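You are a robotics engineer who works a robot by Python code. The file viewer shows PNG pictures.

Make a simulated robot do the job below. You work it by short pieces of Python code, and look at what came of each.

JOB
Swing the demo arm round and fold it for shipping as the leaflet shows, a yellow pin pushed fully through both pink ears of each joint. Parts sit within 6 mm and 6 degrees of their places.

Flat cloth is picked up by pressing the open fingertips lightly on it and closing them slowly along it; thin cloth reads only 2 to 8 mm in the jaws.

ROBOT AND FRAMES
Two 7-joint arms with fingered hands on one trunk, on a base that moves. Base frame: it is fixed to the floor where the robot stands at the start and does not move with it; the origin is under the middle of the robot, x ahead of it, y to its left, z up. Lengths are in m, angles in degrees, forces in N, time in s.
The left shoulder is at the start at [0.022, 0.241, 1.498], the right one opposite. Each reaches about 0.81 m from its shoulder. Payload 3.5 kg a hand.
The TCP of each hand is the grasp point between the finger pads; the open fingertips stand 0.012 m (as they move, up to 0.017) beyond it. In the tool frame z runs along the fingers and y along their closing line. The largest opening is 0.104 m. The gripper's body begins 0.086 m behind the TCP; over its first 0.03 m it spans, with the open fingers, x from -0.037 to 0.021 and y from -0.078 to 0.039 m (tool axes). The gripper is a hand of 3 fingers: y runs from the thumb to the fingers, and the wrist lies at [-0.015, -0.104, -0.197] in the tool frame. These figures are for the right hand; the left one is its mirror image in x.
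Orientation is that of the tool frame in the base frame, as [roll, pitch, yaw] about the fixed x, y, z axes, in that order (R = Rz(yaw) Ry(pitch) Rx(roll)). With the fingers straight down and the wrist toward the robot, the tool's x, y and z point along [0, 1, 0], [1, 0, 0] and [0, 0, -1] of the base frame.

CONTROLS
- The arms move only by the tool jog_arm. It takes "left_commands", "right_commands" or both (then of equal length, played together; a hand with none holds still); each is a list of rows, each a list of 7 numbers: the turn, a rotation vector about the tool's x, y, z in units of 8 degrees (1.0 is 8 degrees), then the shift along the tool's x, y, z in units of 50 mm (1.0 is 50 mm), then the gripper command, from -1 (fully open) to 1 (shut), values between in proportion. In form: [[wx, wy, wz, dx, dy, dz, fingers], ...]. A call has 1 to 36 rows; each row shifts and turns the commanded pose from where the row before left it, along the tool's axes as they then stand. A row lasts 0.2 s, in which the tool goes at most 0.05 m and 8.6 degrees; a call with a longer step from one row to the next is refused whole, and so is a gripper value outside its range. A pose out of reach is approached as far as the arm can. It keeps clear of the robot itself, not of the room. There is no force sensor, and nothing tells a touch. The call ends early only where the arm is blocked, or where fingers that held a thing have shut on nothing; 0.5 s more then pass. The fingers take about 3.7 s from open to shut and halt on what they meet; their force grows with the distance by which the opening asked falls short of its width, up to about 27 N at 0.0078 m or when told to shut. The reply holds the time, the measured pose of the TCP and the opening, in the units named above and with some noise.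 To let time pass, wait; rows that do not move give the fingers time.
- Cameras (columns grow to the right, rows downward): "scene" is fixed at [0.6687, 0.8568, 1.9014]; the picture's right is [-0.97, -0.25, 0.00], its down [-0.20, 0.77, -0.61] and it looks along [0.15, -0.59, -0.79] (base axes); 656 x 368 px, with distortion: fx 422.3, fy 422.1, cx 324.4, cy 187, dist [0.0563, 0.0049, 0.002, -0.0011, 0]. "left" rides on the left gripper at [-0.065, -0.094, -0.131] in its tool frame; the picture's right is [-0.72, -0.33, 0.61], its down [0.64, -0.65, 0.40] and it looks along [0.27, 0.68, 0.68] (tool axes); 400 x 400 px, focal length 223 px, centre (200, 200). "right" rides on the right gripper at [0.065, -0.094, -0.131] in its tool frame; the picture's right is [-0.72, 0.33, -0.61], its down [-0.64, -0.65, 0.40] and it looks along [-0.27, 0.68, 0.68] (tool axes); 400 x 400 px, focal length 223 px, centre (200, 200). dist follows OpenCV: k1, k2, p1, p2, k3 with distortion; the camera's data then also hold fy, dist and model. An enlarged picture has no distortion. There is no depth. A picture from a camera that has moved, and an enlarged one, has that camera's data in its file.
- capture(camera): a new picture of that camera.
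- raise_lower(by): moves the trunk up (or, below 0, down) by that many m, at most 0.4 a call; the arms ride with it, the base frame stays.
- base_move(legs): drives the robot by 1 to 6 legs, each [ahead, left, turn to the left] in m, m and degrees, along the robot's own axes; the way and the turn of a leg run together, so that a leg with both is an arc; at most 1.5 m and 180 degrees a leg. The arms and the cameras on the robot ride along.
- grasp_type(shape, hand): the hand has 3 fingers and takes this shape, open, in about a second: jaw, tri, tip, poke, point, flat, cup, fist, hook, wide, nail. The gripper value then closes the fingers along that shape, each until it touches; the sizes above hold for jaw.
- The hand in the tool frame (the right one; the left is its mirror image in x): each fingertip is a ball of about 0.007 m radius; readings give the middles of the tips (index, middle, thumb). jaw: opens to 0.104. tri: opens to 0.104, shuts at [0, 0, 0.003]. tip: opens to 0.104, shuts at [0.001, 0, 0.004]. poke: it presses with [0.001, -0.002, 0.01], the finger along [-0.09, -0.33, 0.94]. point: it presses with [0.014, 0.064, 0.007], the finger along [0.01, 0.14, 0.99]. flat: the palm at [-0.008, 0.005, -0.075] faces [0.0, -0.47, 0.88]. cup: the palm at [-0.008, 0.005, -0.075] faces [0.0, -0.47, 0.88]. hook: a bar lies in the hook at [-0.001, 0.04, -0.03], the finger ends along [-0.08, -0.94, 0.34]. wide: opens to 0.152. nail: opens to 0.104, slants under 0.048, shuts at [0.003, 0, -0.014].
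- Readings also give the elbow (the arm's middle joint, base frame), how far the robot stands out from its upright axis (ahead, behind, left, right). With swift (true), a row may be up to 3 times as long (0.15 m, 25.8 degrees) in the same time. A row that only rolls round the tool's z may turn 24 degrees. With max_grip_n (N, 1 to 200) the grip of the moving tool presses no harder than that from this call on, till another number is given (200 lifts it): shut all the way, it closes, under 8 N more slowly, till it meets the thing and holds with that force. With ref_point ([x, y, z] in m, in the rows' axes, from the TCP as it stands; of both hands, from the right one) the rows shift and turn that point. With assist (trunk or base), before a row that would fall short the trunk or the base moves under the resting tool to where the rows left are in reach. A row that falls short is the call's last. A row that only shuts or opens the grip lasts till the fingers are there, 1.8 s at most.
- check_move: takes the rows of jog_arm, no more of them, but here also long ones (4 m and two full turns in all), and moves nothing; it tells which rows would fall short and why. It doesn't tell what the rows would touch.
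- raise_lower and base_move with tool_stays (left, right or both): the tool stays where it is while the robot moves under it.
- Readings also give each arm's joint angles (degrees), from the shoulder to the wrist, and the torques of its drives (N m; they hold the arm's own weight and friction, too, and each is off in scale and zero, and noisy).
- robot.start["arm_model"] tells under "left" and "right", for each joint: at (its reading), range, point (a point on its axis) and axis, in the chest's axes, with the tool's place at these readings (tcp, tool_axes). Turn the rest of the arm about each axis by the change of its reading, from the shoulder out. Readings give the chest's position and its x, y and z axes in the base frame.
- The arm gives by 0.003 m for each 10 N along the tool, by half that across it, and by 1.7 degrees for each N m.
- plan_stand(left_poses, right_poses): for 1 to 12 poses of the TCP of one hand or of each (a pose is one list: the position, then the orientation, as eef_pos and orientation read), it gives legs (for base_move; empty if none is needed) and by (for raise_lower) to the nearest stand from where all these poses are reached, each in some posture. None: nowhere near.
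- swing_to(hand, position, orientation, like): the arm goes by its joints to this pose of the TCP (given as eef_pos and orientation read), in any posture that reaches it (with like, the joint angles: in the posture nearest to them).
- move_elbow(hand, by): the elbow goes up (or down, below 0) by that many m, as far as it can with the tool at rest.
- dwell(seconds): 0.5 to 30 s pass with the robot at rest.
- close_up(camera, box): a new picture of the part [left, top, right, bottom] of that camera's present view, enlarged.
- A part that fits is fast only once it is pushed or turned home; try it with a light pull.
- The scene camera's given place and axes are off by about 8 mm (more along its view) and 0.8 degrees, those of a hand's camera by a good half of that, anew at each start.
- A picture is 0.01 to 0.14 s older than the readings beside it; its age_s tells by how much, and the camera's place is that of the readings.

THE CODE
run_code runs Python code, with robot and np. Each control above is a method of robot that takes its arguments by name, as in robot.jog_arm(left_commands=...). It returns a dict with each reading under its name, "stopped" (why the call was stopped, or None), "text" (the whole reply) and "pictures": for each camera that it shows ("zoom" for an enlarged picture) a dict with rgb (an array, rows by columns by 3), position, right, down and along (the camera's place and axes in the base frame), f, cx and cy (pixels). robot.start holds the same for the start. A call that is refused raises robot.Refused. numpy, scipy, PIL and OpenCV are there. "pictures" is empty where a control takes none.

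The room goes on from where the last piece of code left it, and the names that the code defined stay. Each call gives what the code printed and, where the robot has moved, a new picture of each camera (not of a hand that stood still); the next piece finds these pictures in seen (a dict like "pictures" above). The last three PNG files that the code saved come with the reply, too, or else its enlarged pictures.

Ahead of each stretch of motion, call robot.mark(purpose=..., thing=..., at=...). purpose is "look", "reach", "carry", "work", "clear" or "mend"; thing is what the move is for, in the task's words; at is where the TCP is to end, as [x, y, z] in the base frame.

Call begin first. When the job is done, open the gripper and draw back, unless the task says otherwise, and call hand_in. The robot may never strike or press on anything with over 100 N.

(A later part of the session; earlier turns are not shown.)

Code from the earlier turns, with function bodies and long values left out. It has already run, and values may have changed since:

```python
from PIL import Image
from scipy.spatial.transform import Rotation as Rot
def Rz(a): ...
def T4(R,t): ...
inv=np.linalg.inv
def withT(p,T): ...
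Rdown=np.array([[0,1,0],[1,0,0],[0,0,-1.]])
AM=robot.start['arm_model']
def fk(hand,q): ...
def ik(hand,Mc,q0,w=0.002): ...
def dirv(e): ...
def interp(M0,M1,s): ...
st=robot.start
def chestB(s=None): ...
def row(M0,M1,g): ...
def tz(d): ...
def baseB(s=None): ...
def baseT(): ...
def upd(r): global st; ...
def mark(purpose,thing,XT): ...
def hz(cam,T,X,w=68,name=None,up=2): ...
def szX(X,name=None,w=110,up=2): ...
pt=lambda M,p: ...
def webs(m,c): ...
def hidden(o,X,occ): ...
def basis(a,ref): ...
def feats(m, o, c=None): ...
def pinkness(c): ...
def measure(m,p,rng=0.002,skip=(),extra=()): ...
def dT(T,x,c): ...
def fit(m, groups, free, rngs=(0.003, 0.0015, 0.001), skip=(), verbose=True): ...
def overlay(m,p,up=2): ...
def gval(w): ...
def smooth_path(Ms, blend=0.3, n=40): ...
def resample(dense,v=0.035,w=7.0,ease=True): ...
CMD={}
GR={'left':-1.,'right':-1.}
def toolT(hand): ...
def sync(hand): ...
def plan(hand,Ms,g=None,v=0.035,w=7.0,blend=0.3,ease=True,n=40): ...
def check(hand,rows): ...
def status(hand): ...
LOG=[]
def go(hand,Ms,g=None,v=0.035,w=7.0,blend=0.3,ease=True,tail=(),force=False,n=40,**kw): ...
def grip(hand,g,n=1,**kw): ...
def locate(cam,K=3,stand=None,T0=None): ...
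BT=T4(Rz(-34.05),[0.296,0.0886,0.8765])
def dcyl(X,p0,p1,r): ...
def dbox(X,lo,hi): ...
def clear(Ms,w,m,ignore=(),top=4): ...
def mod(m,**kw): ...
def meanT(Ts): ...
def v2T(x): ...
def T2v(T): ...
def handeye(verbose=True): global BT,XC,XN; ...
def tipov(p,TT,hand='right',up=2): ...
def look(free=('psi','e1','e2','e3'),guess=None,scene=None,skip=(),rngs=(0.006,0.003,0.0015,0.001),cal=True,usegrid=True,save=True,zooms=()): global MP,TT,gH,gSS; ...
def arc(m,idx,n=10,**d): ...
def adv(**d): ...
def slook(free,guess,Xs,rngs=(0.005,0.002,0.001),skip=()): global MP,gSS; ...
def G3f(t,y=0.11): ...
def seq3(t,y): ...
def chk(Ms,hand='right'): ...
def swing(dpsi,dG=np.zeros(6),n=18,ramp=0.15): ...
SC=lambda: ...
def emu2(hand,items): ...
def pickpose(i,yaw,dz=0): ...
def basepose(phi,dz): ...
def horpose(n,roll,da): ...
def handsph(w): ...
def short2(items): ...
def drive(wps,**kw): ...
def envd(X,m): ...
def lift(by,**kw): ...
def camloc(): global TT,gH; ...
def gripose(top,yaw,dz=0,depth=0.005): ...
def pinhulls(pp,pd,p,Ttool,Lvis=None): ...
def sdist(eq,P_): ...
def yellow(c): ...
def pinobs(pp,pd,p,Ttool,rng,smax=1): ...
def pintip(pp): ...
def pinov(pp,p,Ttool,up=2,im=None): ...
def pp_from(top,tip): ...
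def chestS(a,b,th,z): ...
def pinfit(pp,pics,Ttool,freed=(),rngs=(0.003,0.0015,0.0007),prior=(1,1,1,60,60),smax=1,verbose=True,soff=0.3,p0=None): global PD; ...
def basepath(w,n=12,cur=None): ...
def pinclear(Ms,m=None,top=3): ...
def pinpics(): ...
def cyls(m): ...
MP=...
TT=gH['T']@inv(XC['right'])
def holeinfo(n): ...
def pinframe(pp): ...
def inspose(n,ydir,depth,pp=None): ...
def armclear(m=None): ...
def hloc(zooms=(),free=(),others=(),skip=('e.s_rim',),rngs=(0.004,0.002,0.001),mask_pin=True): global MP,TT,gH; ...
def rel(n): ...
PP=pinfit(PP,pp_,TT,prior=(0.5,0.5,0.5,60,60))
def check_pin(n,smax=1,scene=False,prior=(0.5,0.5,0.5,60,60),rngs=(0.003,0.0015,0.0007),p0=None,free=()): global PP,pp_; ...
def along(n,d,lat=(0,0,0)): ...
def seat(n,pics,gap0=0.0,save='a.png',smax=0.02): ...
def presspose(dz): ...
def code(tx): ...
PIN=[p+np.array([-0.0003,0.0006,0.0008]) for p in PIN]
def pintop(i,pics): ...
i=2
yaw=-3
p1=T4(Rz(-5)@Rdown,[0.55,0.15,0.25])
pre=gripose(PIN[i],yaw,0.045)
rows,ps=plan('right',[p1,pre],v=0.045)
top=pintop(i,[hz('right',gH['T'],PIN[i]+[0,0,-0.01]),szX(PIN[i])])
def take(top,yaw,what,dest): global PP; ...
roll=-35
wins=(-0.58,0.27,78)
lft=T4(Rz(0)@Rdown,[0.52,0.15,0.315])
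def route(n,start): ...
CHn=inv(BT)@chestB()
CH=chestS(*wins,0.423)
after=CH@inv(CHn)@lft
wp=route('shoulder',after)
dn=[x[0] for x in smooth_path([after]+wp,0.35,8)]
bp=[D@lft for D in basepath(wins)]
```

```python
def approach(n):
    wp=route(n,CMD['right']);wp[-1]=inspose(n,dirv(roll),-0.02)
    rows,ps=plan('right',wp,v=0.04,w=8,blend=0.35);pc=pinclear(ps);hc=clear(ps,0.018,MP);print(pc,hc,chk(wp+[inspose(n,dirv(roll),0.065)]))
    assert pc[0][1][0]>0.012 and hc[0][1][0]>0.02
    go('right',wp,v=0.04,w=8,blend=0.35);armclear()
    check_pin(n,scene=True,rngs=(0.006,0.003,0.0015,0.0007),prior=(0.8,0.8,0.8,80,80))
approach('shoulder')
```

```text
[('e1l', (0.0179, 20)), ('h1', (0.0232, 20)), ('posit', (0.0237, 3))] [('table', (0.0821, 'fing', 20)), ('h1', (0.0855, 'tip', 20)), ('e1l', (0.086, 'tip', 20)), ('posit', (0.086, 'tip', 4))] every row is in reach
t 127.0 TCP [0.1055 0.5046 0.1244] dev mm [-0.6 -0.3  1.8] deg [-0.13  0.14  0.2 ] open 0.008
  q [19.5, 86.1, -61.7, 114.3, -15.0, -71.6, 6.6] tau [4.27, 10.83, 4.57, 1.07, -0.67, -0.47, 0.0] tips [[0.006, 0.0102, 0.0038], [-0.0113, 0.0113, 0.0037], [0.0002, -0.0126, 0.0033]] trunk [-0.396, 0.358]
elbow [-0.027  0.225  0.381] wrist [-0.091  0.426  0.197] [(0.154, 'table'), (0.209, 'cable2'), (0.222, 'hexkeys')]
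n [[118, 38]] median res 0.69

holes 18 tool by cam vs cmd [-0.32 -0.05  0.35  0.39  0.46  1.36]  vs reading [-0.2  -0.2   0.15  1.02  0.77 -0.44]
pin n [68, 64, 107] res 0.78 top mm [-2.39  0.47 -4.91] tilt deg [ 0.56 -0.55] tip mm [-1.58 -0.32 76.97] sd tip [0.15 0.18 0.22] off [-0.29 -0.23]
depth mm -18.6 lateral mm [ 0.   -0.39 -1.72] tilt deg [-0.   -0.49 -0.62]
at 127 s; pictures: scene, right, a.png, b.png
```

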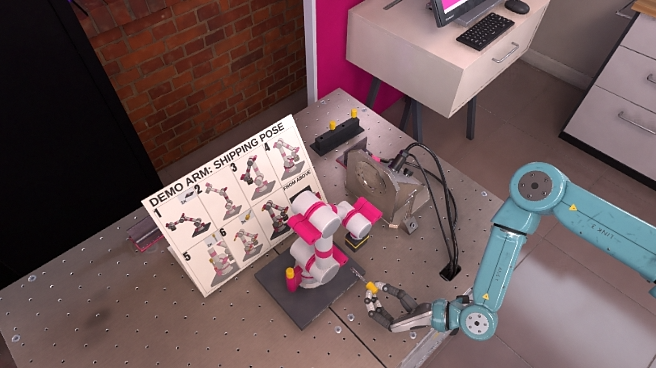

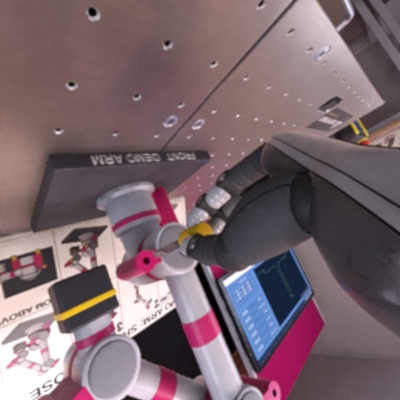

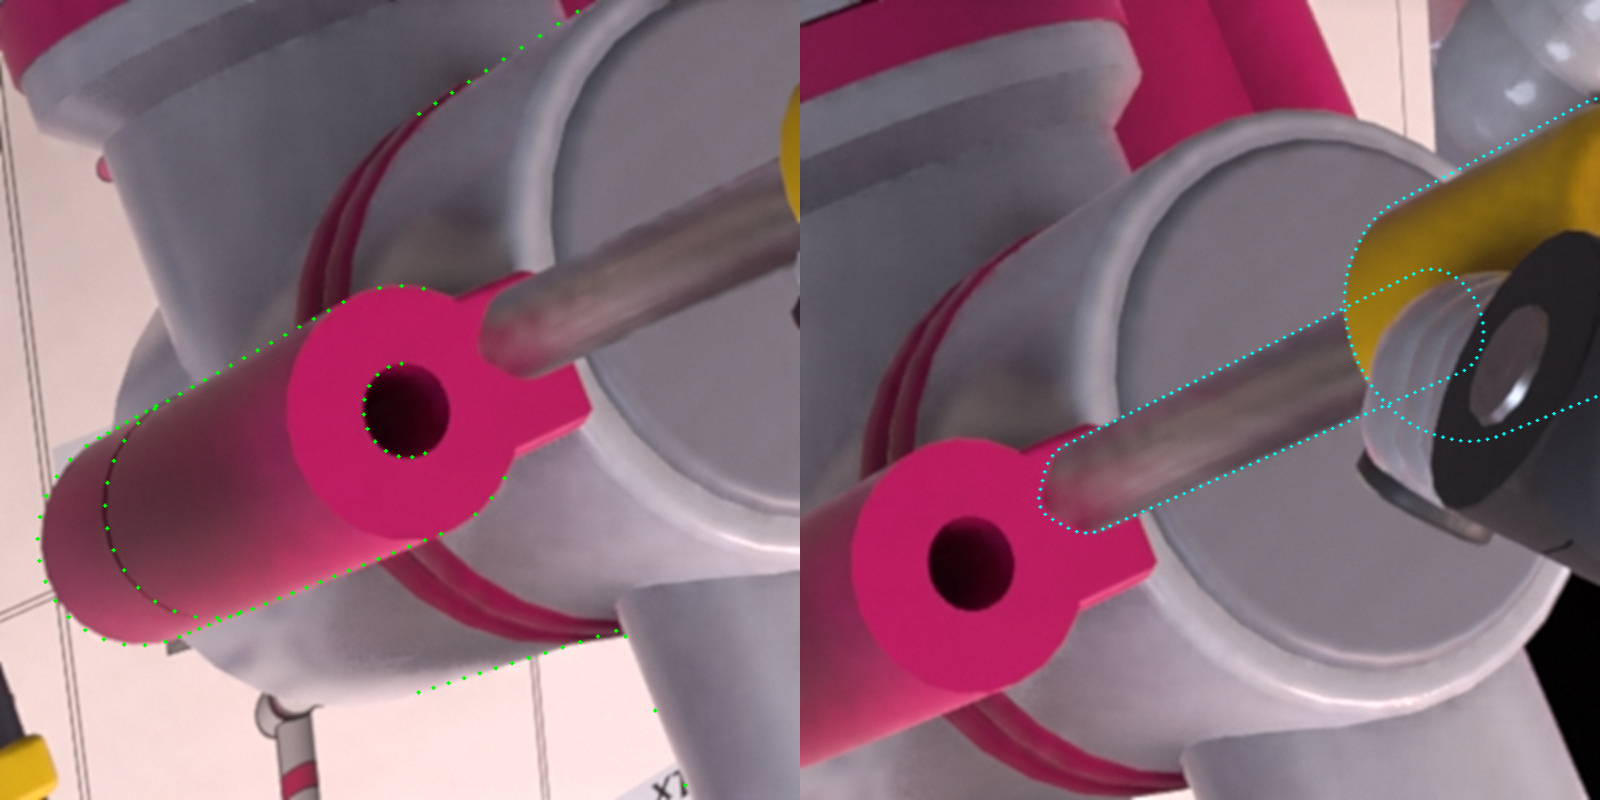

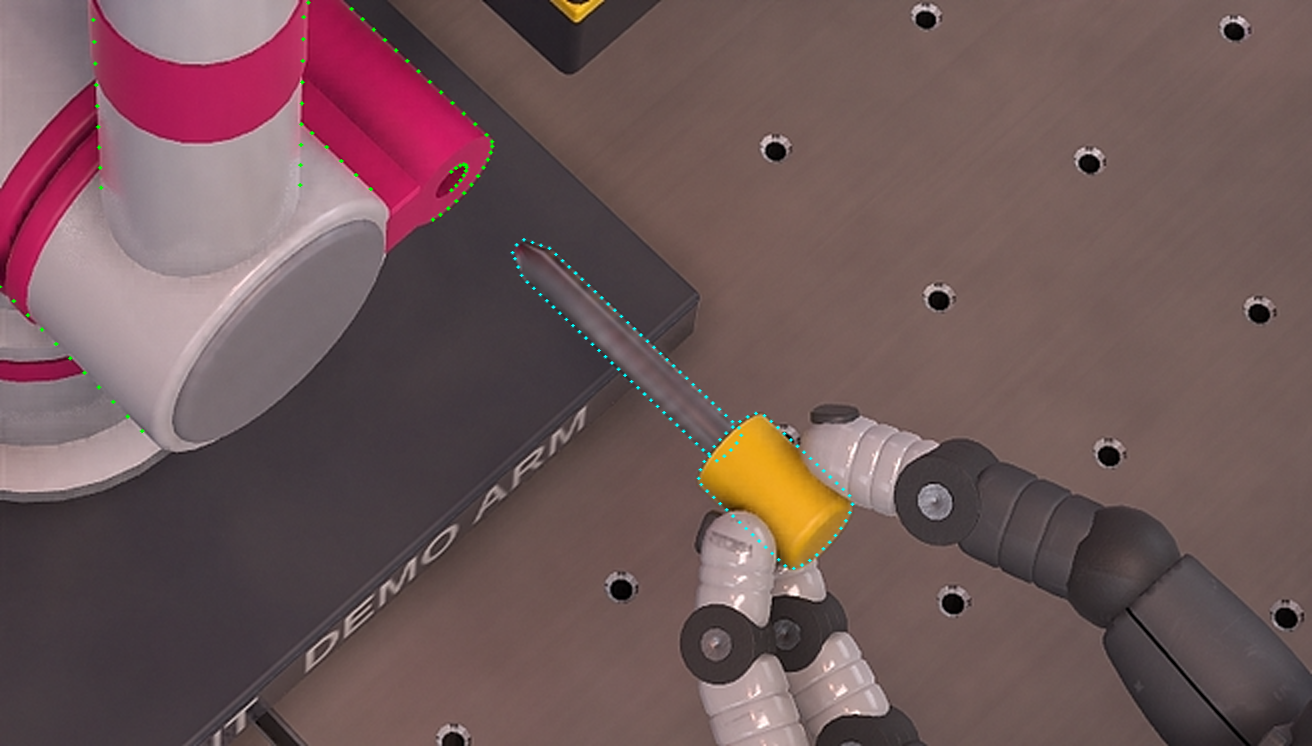

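```python
import inspect
n='shoulder'
CMD['right']=TT.copy()
mark('work','yellow pin (shoulder joint)',inspose(n,dirv(roll),0.057))
go('right',[inspose(n,dirv(roll),-0.006),inspose(n,dirv(roll),0.0)],v=0.008)
check_pin(n)
print(st['text'][-900:] if 'text' in st else '')
```

```text
t 128.3 TCP [0.122  0.5036 0.1247] dev mm [-0.1 -1.  -1.6] deg [ 0.26  0.29 -0.3 ] open 0.008
  q [19.4, 87.0, -61.5, 111.4, -15.3, -68.1, 6.8] tau [4.72, 10.98, 4.79, 0.48, -0.58, -0.49, 0.01] tips [[0.006, 0.0102, 0.0038], [-0.0113, 0.0113, 0.0037], [0.0002, -0.0126, 0.0033]] trunk [-0.396, 0.358]
n [[120, 39]] median res 0.58

holes 14 tool by cam vs cmd [ 0.01 -0.05 -0.3  -0.11  0.18 -1.11]  vs reading [-0.25 -0.34  0.   -0.01  1.2   0.52]
pin n [70, 67] res 0.76 top mm [-2.62  0.39 -4.6 ] tilt deg [ 0.33 -0.06] tip mm [-2.15  0.3  77.28] sd tip [0.13 0.17 0.31] off [0. 0.]
depth mm -0.8 lateral mm [-0.01  1.06  0.15] tilt deg [-0.01  0.55 -0.04]
0581, 0.0024]]
left_joint angles: [16.4, 7.0, -16.8, 124.4, -0.8, -99.2, 18.0]
left_joint torques: [7.43, -0.22, 0.75, 4.15, -0.14, 0.6, 0.01]
left_elbow: [-0.1216, 0.9135, 1.0129]
right_eef_pos: [0.6697, 0.4343, 1.0038]
right_orientation: [-89.9, 54.7, -123.1]
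right_gripper_width: 0.008
right_shape: jaw
right_fingertips: [[0.006, 0.0102, 0.0038], [-0.0113, 0.0113, 0.0037], [0.0002, -0.0126, 0.0033]]
right_joint angles: [19.4, 87.0, -61.5, 111.4, -15.3, -68.1, 6.8]
right_joint torques: [4.72, 10.98, 4.79, 0.48, -0.58, -0.49, 0.01]
right_elbow: [0.3914, 0.2896, 1.2678]
right joints allow a turn about the tool's z of: [180.0, -170.0]
trunk travel left (down, up): [-0.396, 0.358]
robot x, y, heading: [-0.0354, 0.6286, 44.0]
stands out: [0.519, 0.24, 0.327, 0.646]
chest position: [-0.0177, 0.6426, 1.3016]
chest axes: [[0.7172, 0.694, -0.0634], [-0.6954, 0.7186, 0.0], [0.0456, 0.0441, 0.998]]
at 128 s; pictures: scene, right, a.png
```

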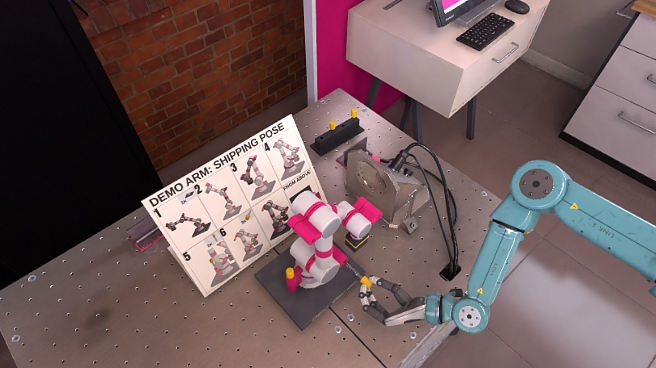

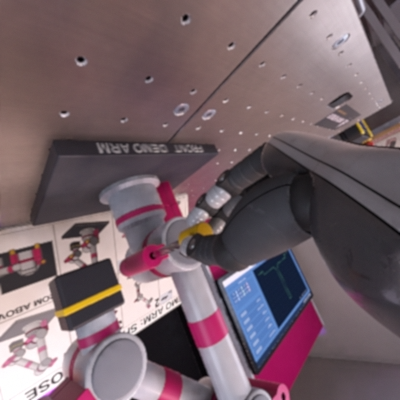

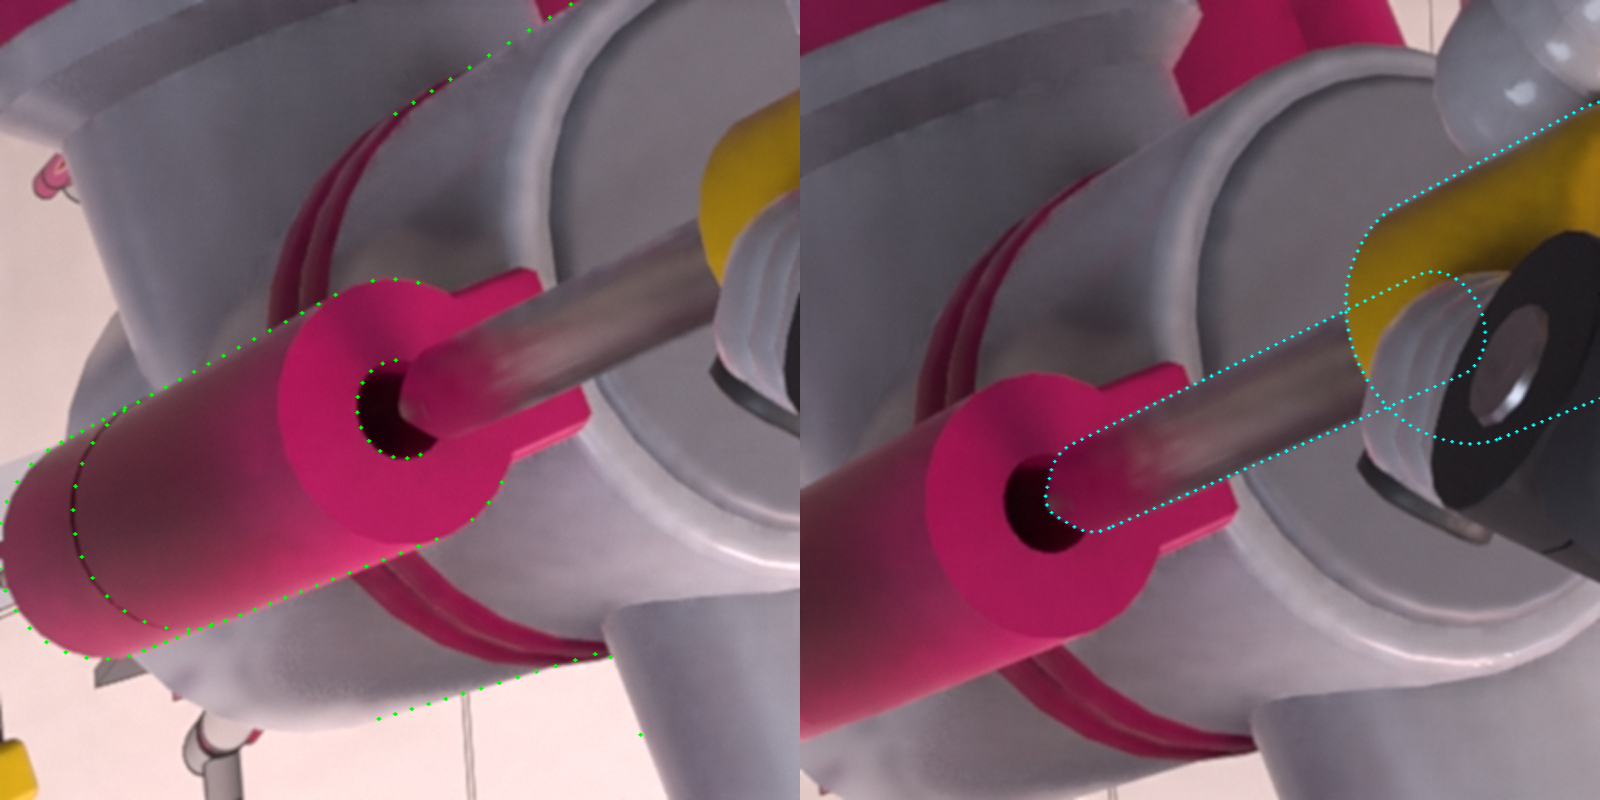

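```python
CMD['right']=TT.copy()
go('right',[inspose(n,dirv(roll),0.002),inspose(n,dirv(roll),0.015)],v=0.005)
check_pin(n,smax=0.06)
```

```text
t 129.8 TCP [0.1393 0.5036 0.1254] dev mm [-0.8 -1.6  1. ] deg [ 0.4 -0.  -0.1] open 0.008
  q [19.5, 87.1, -61.3, 108.5, -15.5, -65.7, 7.8] tau [4.85, 10.55, 4.89, -0.02, -0.67, -0.54, -0.03] tips [[0.006, 0.0102, 0.0038], [-0.0113, 0.0113, 0.0037], [0.0002, -0.0126, 0.0033]] trunk [-0.396, 0.358]
n [[113, 32]] median res 0.68

holes 11 tool by cam vs cmd [ 0.17 -0.19  0.11 -0.18 -0.38  0.24]  vs reading [-0.23 -0.19  0.21  0.63  1.24 -0.74]
pin n [40, 51] res 0.43 top mm [-2.72  0.26 -4.57] tilt deg [0.62 0.38] tip mm [-1.84  0.81 77.31] sd tip [0.53 0.67 0.32] off [0. 0.]
depth mm 15.3 lateral mm [ 0.   -0.01  0.16] tilt deg [-0.    0.17 -0.24]
at 130 s; pictures: scene, right, a.png
```

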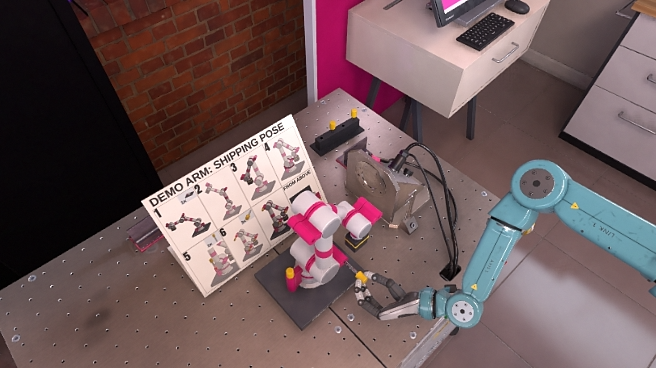

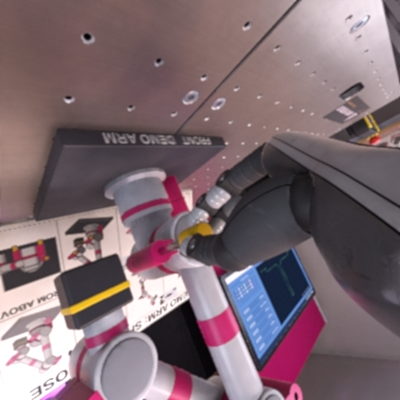

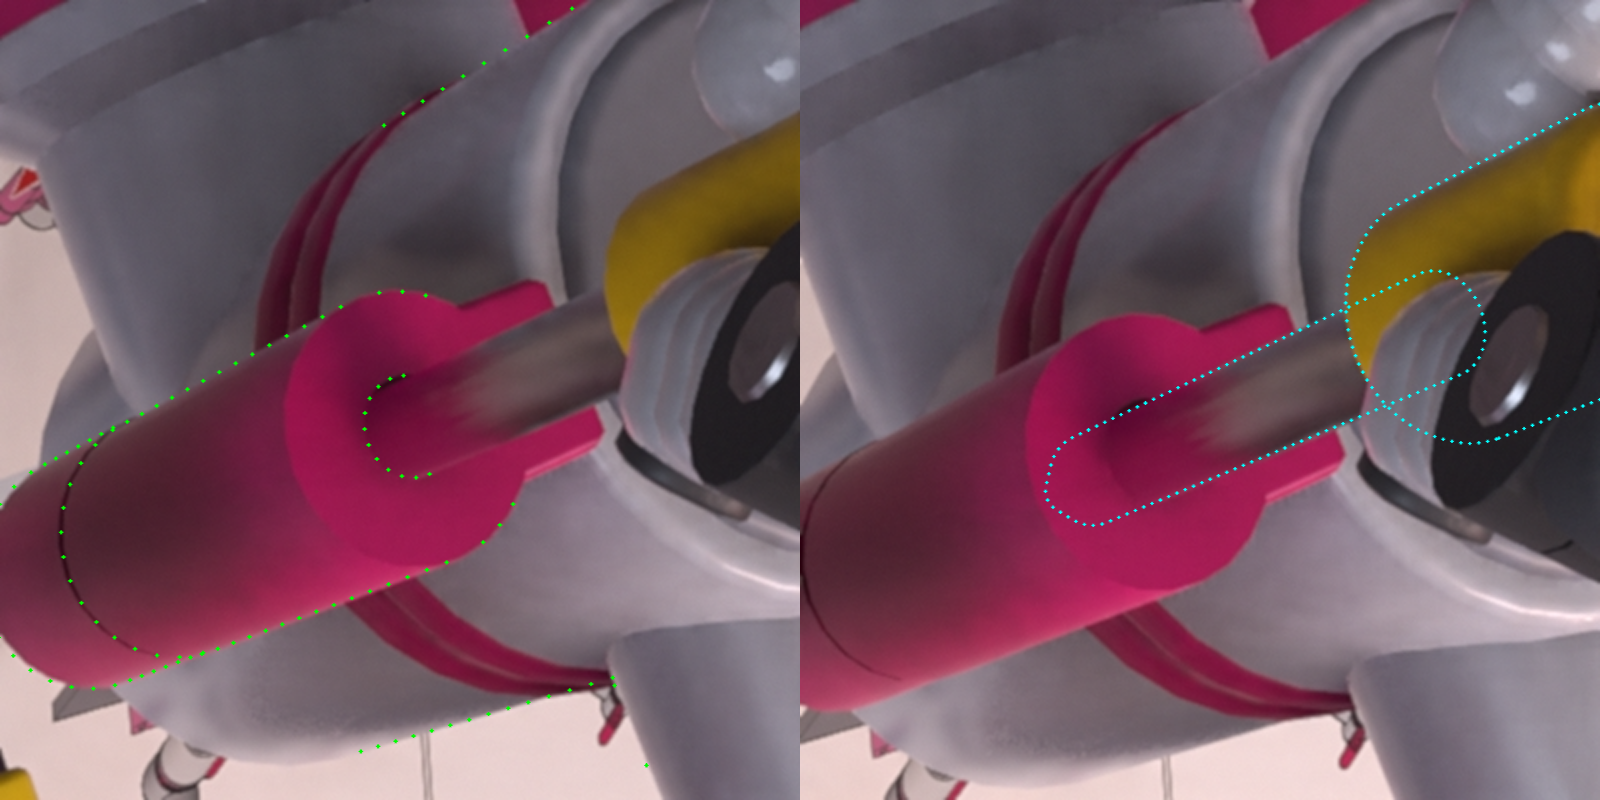

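```python
tau0=np.array(st['right_joint torques']) if 'right_joint torques' in st else None
go('right',[along(n,0.057-0.0153+0.001)],v=0.007)
check_pin(n,smax=0.024,prior=(0.5,0.5,2,10,10))
seat(n,[withT(gH['pics'][1],gH['T']), szX(holeinfo(n)[0])],save='b.png')
```

```text
t 131.7 TCP [0.1804 0.504  0.1245] dev mm [-0.2 -1.  -0.7] deg [ 0.3 -0.  -0.1] open 0.008
  q [19.9, 87.4, -60.3, 100.0, -15.6, -56.9, 9.1] tau [4.89, 11.92, 5.45, -0.51, -0.71, -0.73, -0.06] tips [[0.006, 0.0102, 0.0038], [-0.0113, 0.0113, 0.0037], [0.0002, -0.0126, 0.0033]] trunk [-0.396, 0.358]
n [[94, 26]] median res 0.6

holes 9 tool by cam vs cmd [ 0.1  -0.29  0.16 -0.48 -0.17  0.51]  vs reading [-0.2  -0.29  0.26 -0.32  0.83  1.16]
pin n [10, 20] res 0.32 top mm [-2.5   0.32 -4.56] tilt deg [0.88 0.49] tip mm [-1.25  1.02 77.32] sd tip [0.61 0.68 0.43] off [0. 0.]
depth mm 58.2 lateral mm [-0.    0.33 -0.26] tilt deg [-0.    0.23 -0.47]
shoulder gap under head mm -1.07 lateral [-0.11 -0.05]
at 132 s; pictures: scene, right, a.png
```

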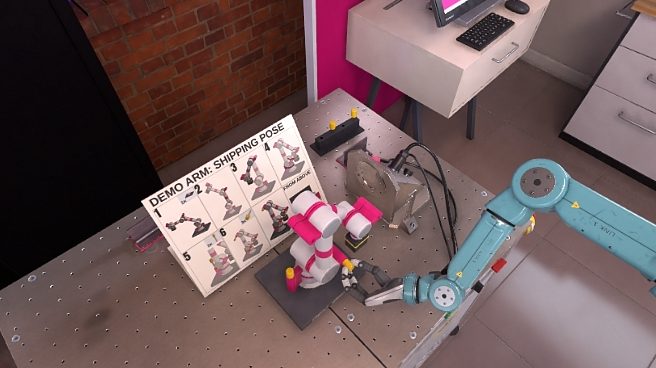

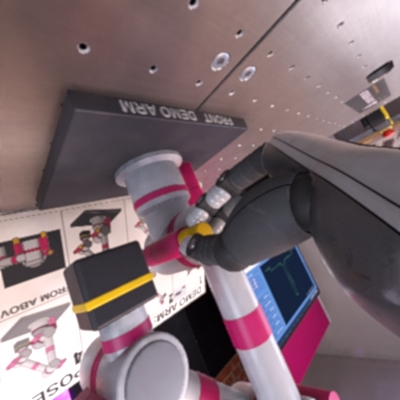

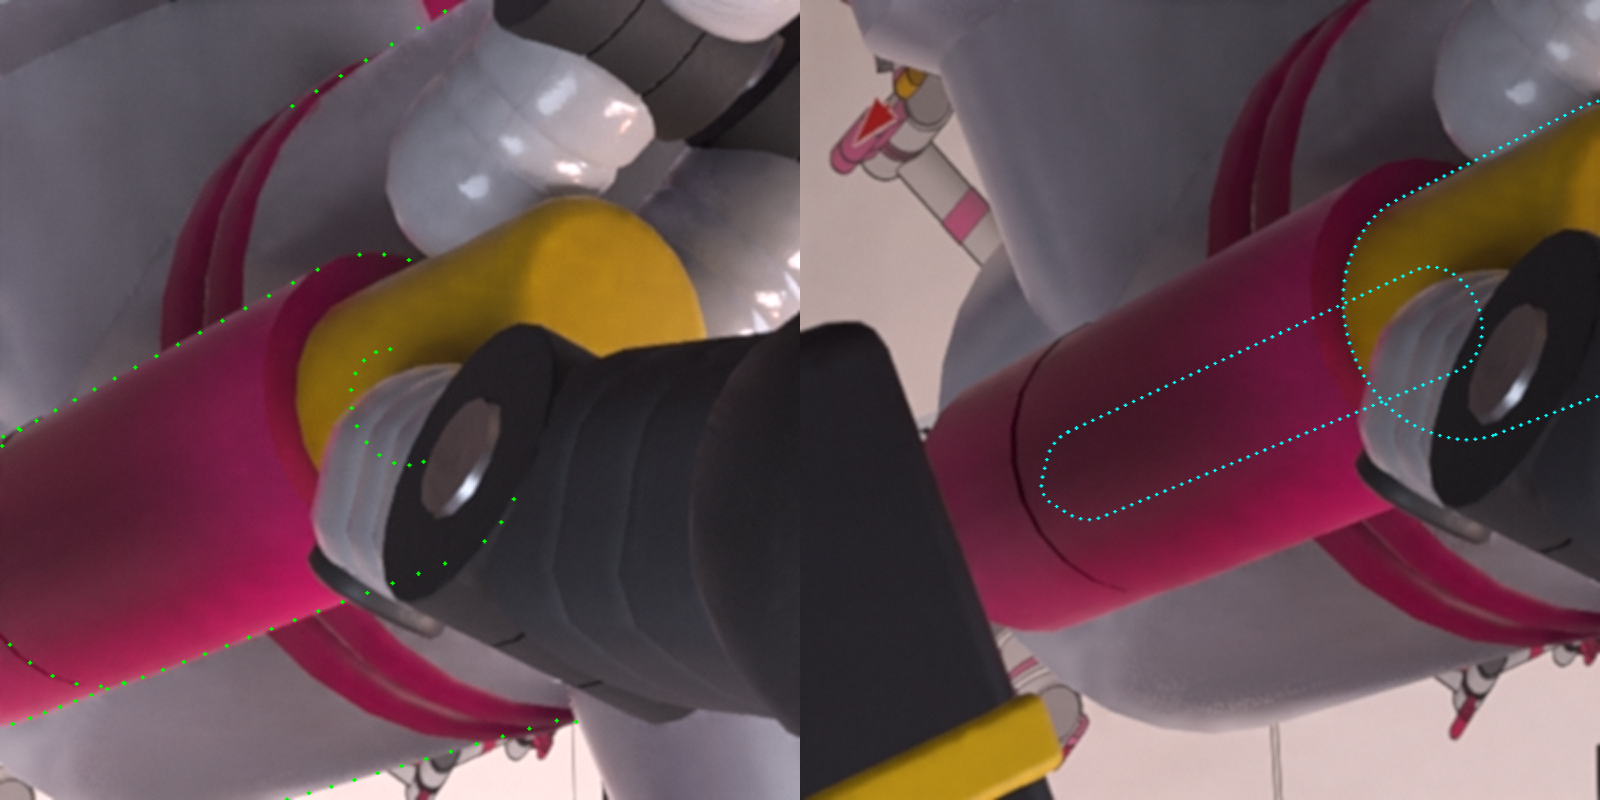

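```python
go('right',[along(n,0.0035)],v=0.003)
check_pin(n,smax=0.024,prior=(0.5,0.5,2,10,10))
seat(n,[withT(gH['pics'][1],gH['T']), szX(holeinfo(n)[0])],save='a.png')
```

```text
t 132.6 TCP [0.182  0.5046 0.1236] dev mm [ 0.2  0.  -2.5] deg [ 0.21 -0.06  0.  ] open 0.0081
  q [19.8, 87.3, -60.3, 99.7, -15.8, -56.6, 9.3] tau [4.8, 13.05, 5.19, -1.58, -0.51, -1.05, -0.04] tips [[0.006, 0.0102, 0.0038], [-0.0113, 0.0113, 0.0037], [0.0002, -0.0126, 0.0033]] trunk [-0.396, 0.358]
n [[92, 25]] median res 0.64

holes 9 tool by cam vs cmd [ 0.06 -0.32  0.18 -0.12  0.32 -2.38]  vs reading [-0.15 -0.26  0.18 -0.33  0.29  0.13]
pin n [10, 21] res 0.25 top mm [-2.81  0.25 -4.82] tilt deg [0.88 0.63] tip mm [-1.55  1.15 77.06] sd tip [0.58 0.66 0.41] off [0. 0.]
depth mm 58.6 lateral mm [-0.01  0.85 -0.67] tilt deg [-0.01  0.39 -0.55]
shoulder gap under head mm -1.23 lateral [-0.07 -0.01]
at 133 s; pictures: scene
```

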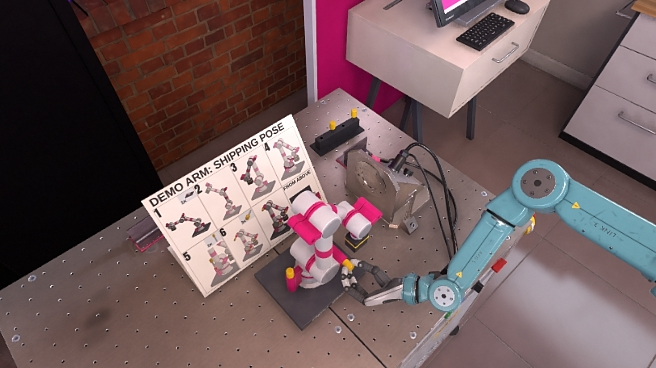

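```python
def p6(M):
    B=BT@M;return [float(x) for x in np.r_[B[:3,3],Rot.from_matrix(B[:3,:3]).as_euler('xyz',degrees=True)]]
def standT(res):
    cur=baseB()
    for l in res['legs']:
        t=np.radians(l[2])+1e-9;V=np.array([[np.sin(t),-(1-np.cos(t))],[1-np.cos(t),np.sin(t)]])/t
        cur=cur@T4(Rz(l[2]),[*(V@np.array(l[:2])),0])
    M=inv(BT)@cur;return np.r_[M[:2,3],np.degrees(np.arctan2(M[1,0],M[0,0]))].round(3)
for nn,i in (('elbow',1),('wrist',1),('wrist',3)):
    for rl in (40,0,-35,-70,-110):
        r=robot.plan_stand(right_poses=[p6(gripose(PIN[i],0)),p6(inspose(nn,dirv(rl),-0.02)),p6(inspose(nn,dirv(rl),0.06))])
        print(nn,i,rl,(standT(r),r.get('by')) if r and r.get('legs') is not None else (r['text'][:100] if r else None))
print(baseT())
```

```text
elbow 1 40 (array([-0.294,  0.135, 77.97 ]), -0.1)
elbow 1 0 (array([-0.294,  0.135, 77.97 ]), -0.1)
elbow 1 -35 (array([-0.294,  0.135, 77.97 ]), -0.1)
elbow 1 -70 (array([-0.294,  0.135, 77.97 ]), -0.1)
elbow 1 -110 (array([-0.294,  0.135, 92.97 ]), -0.1)
wrist 1 40 (array([-0.294,  0.135, 77.97 ]), -0.1)
wrist 1 0 (array([-0.294,  0.135, 77.97 ]), 0.0)
wrist 1 -35 (array([-0.294,  0.135, 77.97 ]), 0.0)
wrist 1 -70 (array([-0.294,  0.135, 77.97 ]), 0.0)
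wrist 1 -110 (array([-0.294,  0.135, 77.97 ]), -0.1)
wrist 3 40 (array([-0.294,  0.135, 77.97 ]), -0.1)
wrist 3 0 (array([-0.294,  0.135, 77.97 ]), 0.0)
wrist 3 -35 (array([-0.294,  0.135, 77.97 ]), 0.0)
wrist 3 -70 (array([-0.294,  0.135, 77.97 ]), 0.0)
wrist 3 -110 (array([-0.294,  0.135, 77.97 ]), -0.1)
[-0.5714  0.2707 77.9696]
at 133 s; pictures: scene
```

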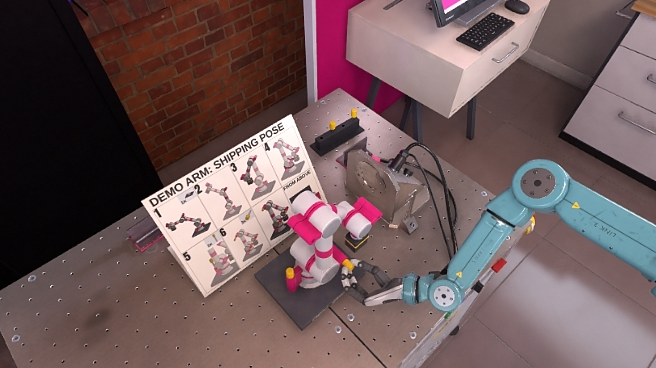

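```python
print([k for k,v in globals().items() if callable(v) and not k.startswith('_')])
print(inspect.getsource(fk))
for j in robot.start['arm_model']['right']['joints'] if 'joints' in robot.start['arm_model']['right'] else []: print(j)
def MB(w): return T4(Rz(w[2]),[w[0],w[1],0])
def asif(w,Ms,dz=0): 
    X=MB(baseT())@inv(MB(w));X[2,3]-=dz;return [X@M for M in Ms]
back=[along(n,-0.06),interp(along(n,-0.06),asif((-0.30,0.16,80),[lft])[0],0.5)]
for w in [(-0.30,0.135,78),(-0.30,0.16,80),(-0.31,0.2,70),(-0.31,0.25,65)]:
  for nn in ('elbow','wrist'):
    for rl in (0,-35,-70):
        Ms=[lft,interp(lft,inspose(nn,dirv(rl),-0.02),0.5),inspose(nn,dirv(rl),0.06),inspose(nn,dirv(rl),-0.02)]
        print(w,nn,rl,chk(back+asif(w,Ms))[:260])
```

```text
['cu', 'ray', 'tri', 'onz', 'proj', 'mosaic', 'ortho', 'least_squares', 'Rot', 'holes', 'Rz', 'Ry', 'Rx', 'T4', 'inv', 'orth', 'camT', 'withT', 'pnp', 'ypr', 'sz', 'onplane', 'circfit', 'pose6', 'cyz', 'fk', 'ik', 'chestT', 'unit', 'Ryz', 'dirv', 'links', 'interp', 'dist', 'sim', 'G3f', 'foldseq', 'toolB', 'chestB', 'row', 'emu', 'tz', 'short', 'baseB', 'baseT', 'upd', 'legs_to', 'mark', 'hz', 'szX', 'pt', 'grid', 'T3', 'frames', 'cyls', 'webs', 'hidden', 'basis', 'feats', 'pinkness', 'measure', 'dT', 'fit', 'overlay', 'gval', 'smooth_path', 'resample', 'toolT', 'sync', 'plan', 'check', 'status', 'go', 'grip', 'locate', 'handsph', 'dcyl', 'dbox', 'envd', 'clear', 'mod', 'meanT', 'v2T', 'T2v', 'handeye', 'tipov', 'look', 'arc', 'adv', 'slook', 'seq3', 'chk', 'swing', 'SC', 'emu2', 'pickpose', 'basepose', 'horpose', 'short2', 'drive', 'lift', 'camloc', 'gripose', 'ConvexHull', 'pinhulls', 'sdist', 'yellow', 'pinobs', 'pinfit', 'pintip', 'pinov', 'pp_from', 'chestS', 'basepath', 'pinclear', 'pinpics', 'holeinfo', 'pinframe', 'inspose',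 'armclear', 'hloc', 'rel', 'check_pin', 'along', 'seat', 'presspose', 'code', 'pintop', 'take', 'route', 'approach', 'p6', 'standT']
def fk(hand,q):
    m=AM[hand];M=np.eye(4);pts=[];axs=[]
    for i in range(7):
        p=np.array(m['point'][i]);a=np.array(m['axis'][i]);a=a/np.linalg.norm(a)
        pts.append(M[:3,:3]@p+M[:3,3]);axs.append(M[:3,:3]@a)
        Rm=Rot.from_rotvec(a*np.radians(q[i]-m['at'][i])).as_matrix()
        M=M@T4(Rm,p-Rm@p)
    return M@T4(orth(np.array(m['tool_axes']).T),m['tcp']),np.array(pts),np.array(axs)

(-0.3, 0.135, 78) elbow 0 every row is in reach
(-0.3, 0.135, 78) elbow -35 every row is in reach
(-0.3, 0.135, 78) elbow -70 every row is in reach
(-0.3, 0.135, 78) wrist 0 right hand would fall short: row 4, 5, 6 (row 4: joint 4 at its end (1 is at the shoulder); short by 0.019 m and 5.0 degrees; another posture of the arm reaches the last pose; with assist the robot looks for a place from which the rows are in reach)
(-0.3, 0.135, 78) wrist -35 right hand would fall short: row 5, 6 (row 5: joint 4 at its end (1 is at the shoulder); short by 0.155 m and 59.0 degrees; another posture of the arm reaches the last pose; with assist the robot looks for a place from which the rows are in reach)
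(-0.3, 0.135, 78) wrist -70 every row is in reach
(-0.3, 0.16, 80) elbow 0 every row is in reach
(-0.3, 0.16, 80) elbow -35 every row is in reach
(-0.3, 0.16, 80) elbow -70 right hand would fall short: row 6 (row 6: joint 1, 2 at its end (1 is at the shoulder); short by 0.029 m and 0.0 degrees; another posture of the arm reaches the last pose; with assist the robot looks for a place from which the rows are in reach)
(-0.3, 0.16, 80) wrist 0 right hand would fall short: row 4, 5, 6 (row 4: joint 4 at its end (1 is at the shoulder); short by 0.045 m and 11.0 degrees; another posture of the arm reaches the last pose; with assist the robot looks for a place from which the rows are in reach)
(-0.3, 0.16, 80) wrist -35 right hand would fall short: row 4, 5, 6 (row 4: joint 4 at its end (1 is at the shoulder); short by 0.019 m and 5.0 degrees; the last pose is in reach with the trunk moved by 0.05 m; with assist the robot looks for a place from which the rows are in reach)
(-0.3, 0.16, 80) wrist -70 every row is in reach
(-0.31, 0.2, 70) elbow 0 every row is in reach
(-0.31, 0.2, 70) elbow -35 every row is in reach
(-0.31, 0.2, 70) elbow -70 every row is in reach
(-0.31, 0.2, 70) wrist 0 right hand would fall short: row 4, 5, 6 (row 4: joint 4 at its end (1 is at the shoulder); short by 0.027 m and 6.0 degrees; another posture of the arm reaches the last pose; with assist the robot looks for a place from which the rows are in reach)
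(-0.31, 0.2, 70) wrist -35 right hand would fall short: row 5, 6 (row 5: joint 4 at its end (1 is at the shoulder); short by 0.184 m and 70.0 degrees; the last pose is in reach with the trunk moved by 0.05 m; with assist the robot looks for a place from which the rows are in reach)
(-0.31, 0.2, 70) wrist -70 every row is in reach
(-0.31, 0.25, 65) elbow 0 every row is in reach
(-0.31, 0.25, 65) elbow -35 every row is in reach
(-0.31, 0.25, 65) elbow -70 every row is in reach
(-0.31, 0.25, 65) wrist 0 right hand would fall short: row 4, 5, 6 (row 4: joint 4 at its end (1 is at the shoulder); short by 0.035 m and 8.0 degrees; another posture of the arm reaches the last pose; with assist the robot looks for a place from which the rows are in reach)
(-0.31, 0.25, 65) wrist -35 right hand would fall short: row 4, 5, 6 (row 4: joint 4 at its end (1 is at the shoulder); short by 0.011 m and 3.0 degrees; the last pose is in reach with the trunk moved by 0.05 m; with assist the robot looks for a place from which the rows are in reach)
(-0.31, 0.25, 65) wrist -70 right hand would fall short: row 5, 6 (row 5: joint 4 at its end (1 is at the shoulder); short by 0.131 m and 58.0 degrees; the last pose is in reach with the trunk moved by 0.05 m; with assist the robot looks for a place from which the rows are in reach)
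at 133 s; pictures: scene
```

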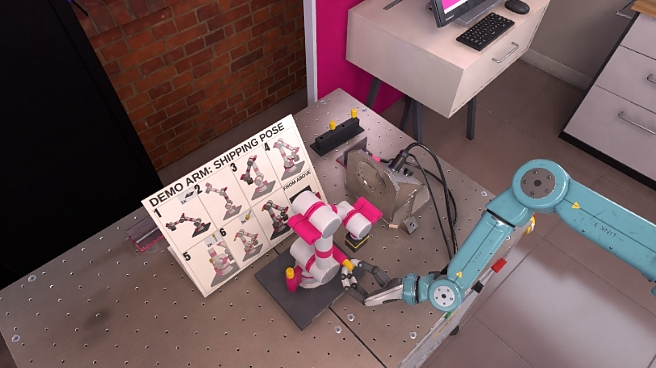

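```python
print(AM['right']['range'])
for L in LOG[-14:]: print(L.get('time'),L['right_joint angles'],np.round(pt(inv(BT),L['right_eef_pos']),3))
```

```text
[[-66.0, 170.0], [-23.0, 147.0], [-147.0, 147.0], [2.0, 144.0], [-164.0, 164.0], [-115.0, 115.0], [-172.0, 172.0]]
None [26.7, 99.7, -52.4, 70.1, 73.5, -78.0, 112.3] [0.278 0.612 0.153]
None [26.7, 99.8, -52.4, 70.1, 73.5, -78.0, 112.3] [0.278 0.612 0.153]
None [23.2, 91.5, -49.4, 76.9, 53.4, -89.2, 127.3] [0.269 0.632 0.123]
None [49.6, 132.0, -43.6, 141.7, 83.4, -94.4, 122.5] [0.069 0.762 0.31 ]
None [65.4, 100.2, -103.0, 46.4, 101.0, -32.5, 36.7] [0.587 0.142 0.13 ]
None [64.4, 93.6, -118.1, 40.3, 118.7, -23.8, 31.7] [0.586 0.137 0.083]
None [64.4, 93.6, -118.0, 40.3, 118.5, -23.8, 31.9] [0.587 0.138 0.083]
None [63.6, 103.4, -96.5, 49.8, 95.4, -35.9, 39.1] [0.585 0.139 0.154]
None [59.4, 124.2, -67.5, 76.4, 85.5, -58.9, 42.9] [0.52  0.147 0.317]
None [19.5, 86.1, -61.7, 114.3, -15.0, -71.6, 6.6] [0.105 0.505 0.124]
None [19.4, 87.0, -61.5, 111.4, -15.3, -68.1, 6.8] [0.122 0.504 0.125]
None [19.5, 87.1, -61.3, 108.5, -15.5, -65.7, 7.8] [0.139 0.504 0.125]
None [19.9, 87.4, -60.3, 100.0, -15.6, -56.9, 9.1] [0.18  0.504 0.125]
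None [19.8, 87.3, -60.3, 99.7, -15.8, -56.6, 9.3] [0.182 0.505 0.124]
at 133 s; pictures: none, as the robot has not moved
```

```python
q_l=np.array([59.4, 124.2, -67.5, 76.4, 85.5, -58.9, 42.9])
for w,z in [((-0.30,0.14,78),0.423),((-0.31,0.10,78),0.423),((-0.31,0.05,80),0.423),((-0.58,0.27,78),0.423)]:
  CH=chestS(*w,z)
  print(w,'rack',[ (ik('right',inv(CH)@gripose(PIN[i],y),q_l)[0].round(0)[3], round(ik('right',inv(CH)@gripose(PIN[i],y),q_l)[1],4)) for i,y in ((1,10),(3,0))])
  for nn in ('elbow','wrist'):
    for rl in (-35,-70,-100):
        q=q_l.copy();E=inspose(nn,dirv(rl),-0.02)
        for s in np.linspace(0.2,1,5): q,e,er=ik('right',inv(CH)@interp(lft,E,s),q)
        pts=fk('right',q)[1]@CH[:3,:3].T+CH[:3,3]
        print('  ',nn,rl,q.round(0),round(e,4),'elbow',pts[3].round(2),'wrist',pts[5].round(2))
```

```text
(-0.3, 0.14, 78) rack [(np.float64(43.0), np.float64(0.0)), (np.float64(48.0), np.float64(0.0))]
   elbow -35 [ 117.   26. -123.  108.   45. -105.    6.] 0.0 elbow [0.11 0.37 0.52] wrist [-0.1   0.52  0.4 ]
   elbow -70 [ -66.  147.   69.  104.   59. -106.  -32.] 0.0229 elbow [0.14 0.35 0.51] wrist [-0.07  0.54  0.45]
   elbow -100 [ 170.  147. -147.  144.   26.  -72.  172.] 0.175 elbow [0.11 0.06 0.18] wrist [0.13 0.27 0.37]
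   wrist -35 [ 111.   19. -147.  142.   51. -115.   56.] 0.006 elbow [0.09 0.39 0.49] wrist [-0.1   0.33  0.29]
   wrist -70 [ 109.   30. -135.  137.   62. -112.   16.] 0.0 elbow [0.13 0.37 0.47] wrist [-0.09  0.37  0.31]
   wrist -100 [ 170.  147. -147.  144.   15. -108.  172.] 0.1702 elbow [0.11 0.06 0.18] wrist [0.13 0.27 0.37]
(-0.31, 0.1, 78) rack [(np.float64(32.0), np.float64(0.0)), (np.float64(43.0), np.float64(0.0))]
   elbow -35 [ 105.   28. -110.   97.   34. -105.   -7.] 0.0 elbow [0.11 0.34 0.47] wrist [-0.1   0.52  0.4 ]
   elbow -70 [ 108.   21. -111.   81.   57. -105.  -39.] 0.0 elbow [0.07 0.36 0.49] wrist [-0.1   0.57  0.43]
   elbow -100 [  54.  -23.    8.  101.  -73. -106.  172.] 0.0702 elbow [-0.13  0.35  0.27] wrist [-0.05  0.5   0.48]
   wrist -35 [ 110.   24. -146.  136.   43. -115.   47.] 0.0 elbow [0.1  0.34 0.48] wrist [-0.09  0.32  0.27]
   wrist -70 [ 105.   34. -129.  129.   57. -112.    4.] 0.0 elbow [0.14 0.32 0.46] wrist [-0.09  0.37  0.31]
   wrist -100 [ 170.  147. -147.  144.   18. -102.  172.] 0.1559 elbow [0.1  0.02 0.18] wrist [0.12 0.23 0.37]
(-0.31, 0.05, 80) rack [(np.float64(24.0), np.float64(0.0001)), (np.float64(42.0), np.float64(0.0))]
   elbow -35 [  96.   26.  -98.   84.   25. -103.  -18.] 0.0 elbow [0.09 0.31 0.43] wrist [-0.1   0.52  0.4 ]
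   elbow -70 [-66. 147.  67.  92.  56. -93. -41.] 0.0413 elbow [0.12 0.28 0.5 ] wrist [-0.05  0.5   0.46]
   elbow -100 [ 58. -23.  15.  95. -70. -99. 172.] 0.0738 elbow [-0.13  0.31  0.28] wrist [-0.04  0.48  0.48]
   wrist -35 [ 106.   30. -139.  128.   38. -114.   34.] 0.0 elbow [0.11 0.29 0.46] wrist [-0.09  0.32  0.27]
   wrist -70 [ 102.   36. -124.  120.   54. -112.   -5.] 0.0 elbow [0.13 0.28 0.44] wrist [-0.09  0.37  0.31]
   wrist -100 [ 170.  147. -147.  144.   19.  -98.  172.] 0.1525 elbow [ 0.1  -0.01  0.18] wrist [0.11 0.2  0.37]
(-0.58, 0.27, 78) rack [(np.float64(11.0), np.float64(0.1955)), (np.float64(11.0), np.float64(0.2002))]
   elbow -35 [ 75.  86. -75. 117.  17. -77. -32.] 0.0 elbow [-0.03  0.25  0.41] wrist [-0.1   0.52  0.4 ]
   elbow -70 [ 77.  76. -69. 107.  31. -96. -69.] 0.0 elbow [-0.04  0.3   0.4 ] wrist [-0.1   0.57  0.43]
   elbow -100 [ 85. -23.  76. 101. -87. -48. 172.] 0.0074 elbow [-0.37  0.56  0.38] wrist [-0.09  0.6   0.44]
   wrist -35 [  73.  116. -113.  132.  -21.  -62.    2.] 0.0 elbow [-0.08  0.1   0.45] wrist [-0.09  0.32  0.27]
   wrist -70 [ 55. 110. -88. 132.  13. -72. -36.] 0.0 elbow [-0.06  0.15  0.47] wrist [-0.09  0.37  0.31]
   wrist -100 [ 30. -10.  60. 127. -39. -73. 172.] 0.0 elbow [-0.33  0.41  0.16] wrist [-0.09  0.42  0.31]
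at 133 s; pictures: none, as the robot has not moved
```

```python
wr=(-0.305,0.125,78)
endp=T4(Rz(8)@Rdown,[0.535,0.175,0.29])
car=MB(baseT())@inv(MB(wr))@endp
r0=along(n,-0.0024);r1=along(n,-0.06)
m_=interp(r1,car,0.45);m_[:3,3]=[0.10,0.42,0.27]
rows,ps=plan('right',[r1,m_,car],gval(0.04),v=0.045,w=8,blend=0.35)
print(len(rows),check('right',rows));print(clear(ps[3:],0.04,MP),clear([r0],0.032,MP))
print(clear([X@car for X in basepath(wr)],0.04,MP))
print(car[:3,3])
print(chk([r1,m_,car]+asif(wr,[gripose(PIN[1],8,0.045),gripose(PIN[1],8,-0.005)])))
print(chk([r1,m_,car]+asif((-0.32,0.115,78),[gripose(PIN[1],8,0.045),gripose(PIN[1],8,-0.005)])))
```

```text
20 every row is in reach
[('e3l', (0.05, 'tip', 10)), ('e3s', (0.0619, 'tip', 11)), ('h3', (0.0635, 'tip', 9)), ('posit', (0.0669, 'tip', 14))] [('h1', (0.0071, 'tip', 0)), ('e1l', (0.011, 'tip', 0)), ('t1', (0.0188, 'tip', 0)), ('bx', (0.0256, 'tip', 0))]
[('posit', (0.069, 'tip', 5)), ('e3s', (0.0915, 'tip', 0)), ('e3l', (0.0963, 'tip', 0)), ('hexkeys', (0.1102, 'tip', 0))]
[0.2686 0.3203 0.29  ]
every row is in reach
every row is in reach
at 133 s; pictures: scene
```

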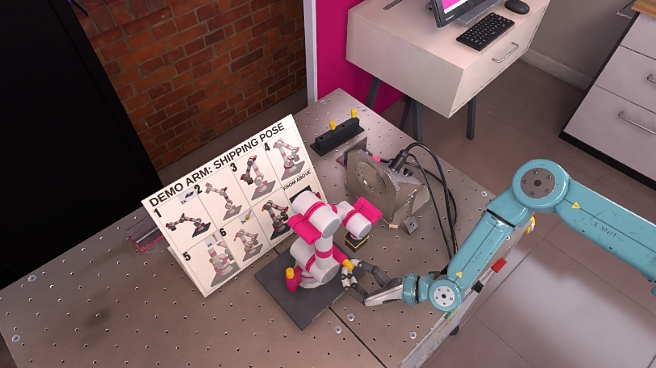

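```python
def release(n,unload=0.0015,back=0.05):
    r1=along(n,-back)
    mark('clear','yellow pin (%s joint)'%n,r1)
    M0=CMD['right'].copy();M1=along(n,-unload);g=gval(0.034)
    rows=[row(M0,M1,g),[0,0,0,0,0,0,g]]
    CMD['right']=M1;GR['right']=g
    rr,ps=plan('right',[r1],g,v=0.02)
    r=upd(robot.jog_arm(right_commands=rows));status('right')
    if st['right_gripper_width']<0.026: grip('right',g)
    assert st['right_gripper_width']>0.026
    go('right',[r1],g,v=0.02)
    hloc([holeinfo(n)[0]])
    seat(n,[withT(gH['pics'][1],gH['T']), szX(holeinfo(n)[0])],save='c.png')
release(n)
```

```text
t 133.4 TCP [0.1835 0.5035 0.1247] dev mm [-0.  -1.5  0.4] deg [ 0.4 -0.  -0.1] open 0.0152
  q [19.8, 87.4, -60.4, 99.7, -15.8, -56.7, 9.3] tau [4.82, 11.84, 4.88, -0.4, -0.5, -0.48, -0.01] tips [[0.0073, 0.0144, 0.0035], [-0.0114, 0.0144, 0.0036], [-0.0004, -0.0173, 0.0034]] trunk [-0.396, 0.358]
t 134.0 TCP [0.1832 0.5046 0.1242] dev mm [-0.2 -0.3  0.2] deg [ 0.4 -0.  -0.1] open 0.033
  q [19.8, 87.3, -60.3, 99.7, -15.7, -56.8, 9.1] tau [5.01, 10.87, 4.95, -0.13, -0.54, -0.55, -0.01] tips [[0.0058, 0.0247, 0.0047], [-0.01, 0.0234, 0.0038], [0.0005, -0.0252, 0.0033]] trunk [-0.396, 0.358]
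t 135.5 TCP [0.1344 0.5048 0.1246] dev mm [-0.9 -0.2 -0.1] deg [0.28 0.06 0.  ] open 0.0336
  q [18.9, 86.8, -60.6, 109.0, -15.5, -66.4, 7.4] tau [4.25, 11.1, 4.67, 0.58, -0.54, -0.56, 0.0] tips [[0.0058, 0.0247, 0.0047], [-0.01, 0.0234, 0.0038], [0.0005, -0.0252, 0.0033]] trunk [-0.396, 0.358]
n [[98, 28]] median res 0.68

holes 13 tool by cam vs cmd [ 0.24 -0.21  0.15 -0.21  0.69 -0.03]  vs reading [-0.04 -0.27  0.15  0.64  0.86  0.06]
shoulder gap under head mm -0.74 lateral [ 0.48 -0.03]
at 136 s; pictures: scene, right
```

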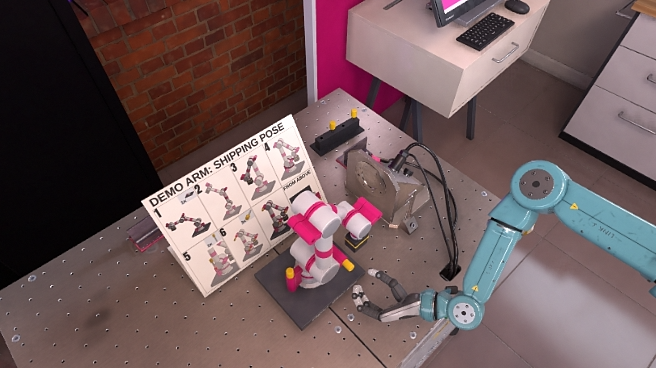

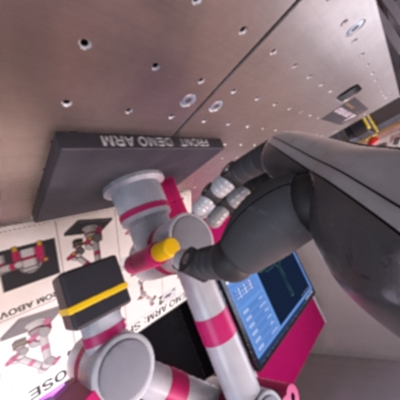

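```python
import os;print(os.getcwd(),os.listdir('.'))
p=szX(holeinfo(n)[0]);print(p['rgb'].shape,gH['pics'][1]['rgb'].shape)
a=gH['pics'][1]['rgb'];b=p['rgb']
h=min(a.shape[0],b.shape[0])
Image.fromarray(np.hstack([a[:h],b[:h,b.shape[1]//2-400:b.shape[1]//2+400]]).astype(np.uint8)).save('a.png')
```

```text
/workdir/runs/start0 ['now.json', '.link', '.new', 'a.png', '.mark', 'c.png', '.shown', 'printed.txt', 'pics', 'b.png']
(373, 656, 3) (400, 400, 3)
at 136 s; pictures: a.png
```

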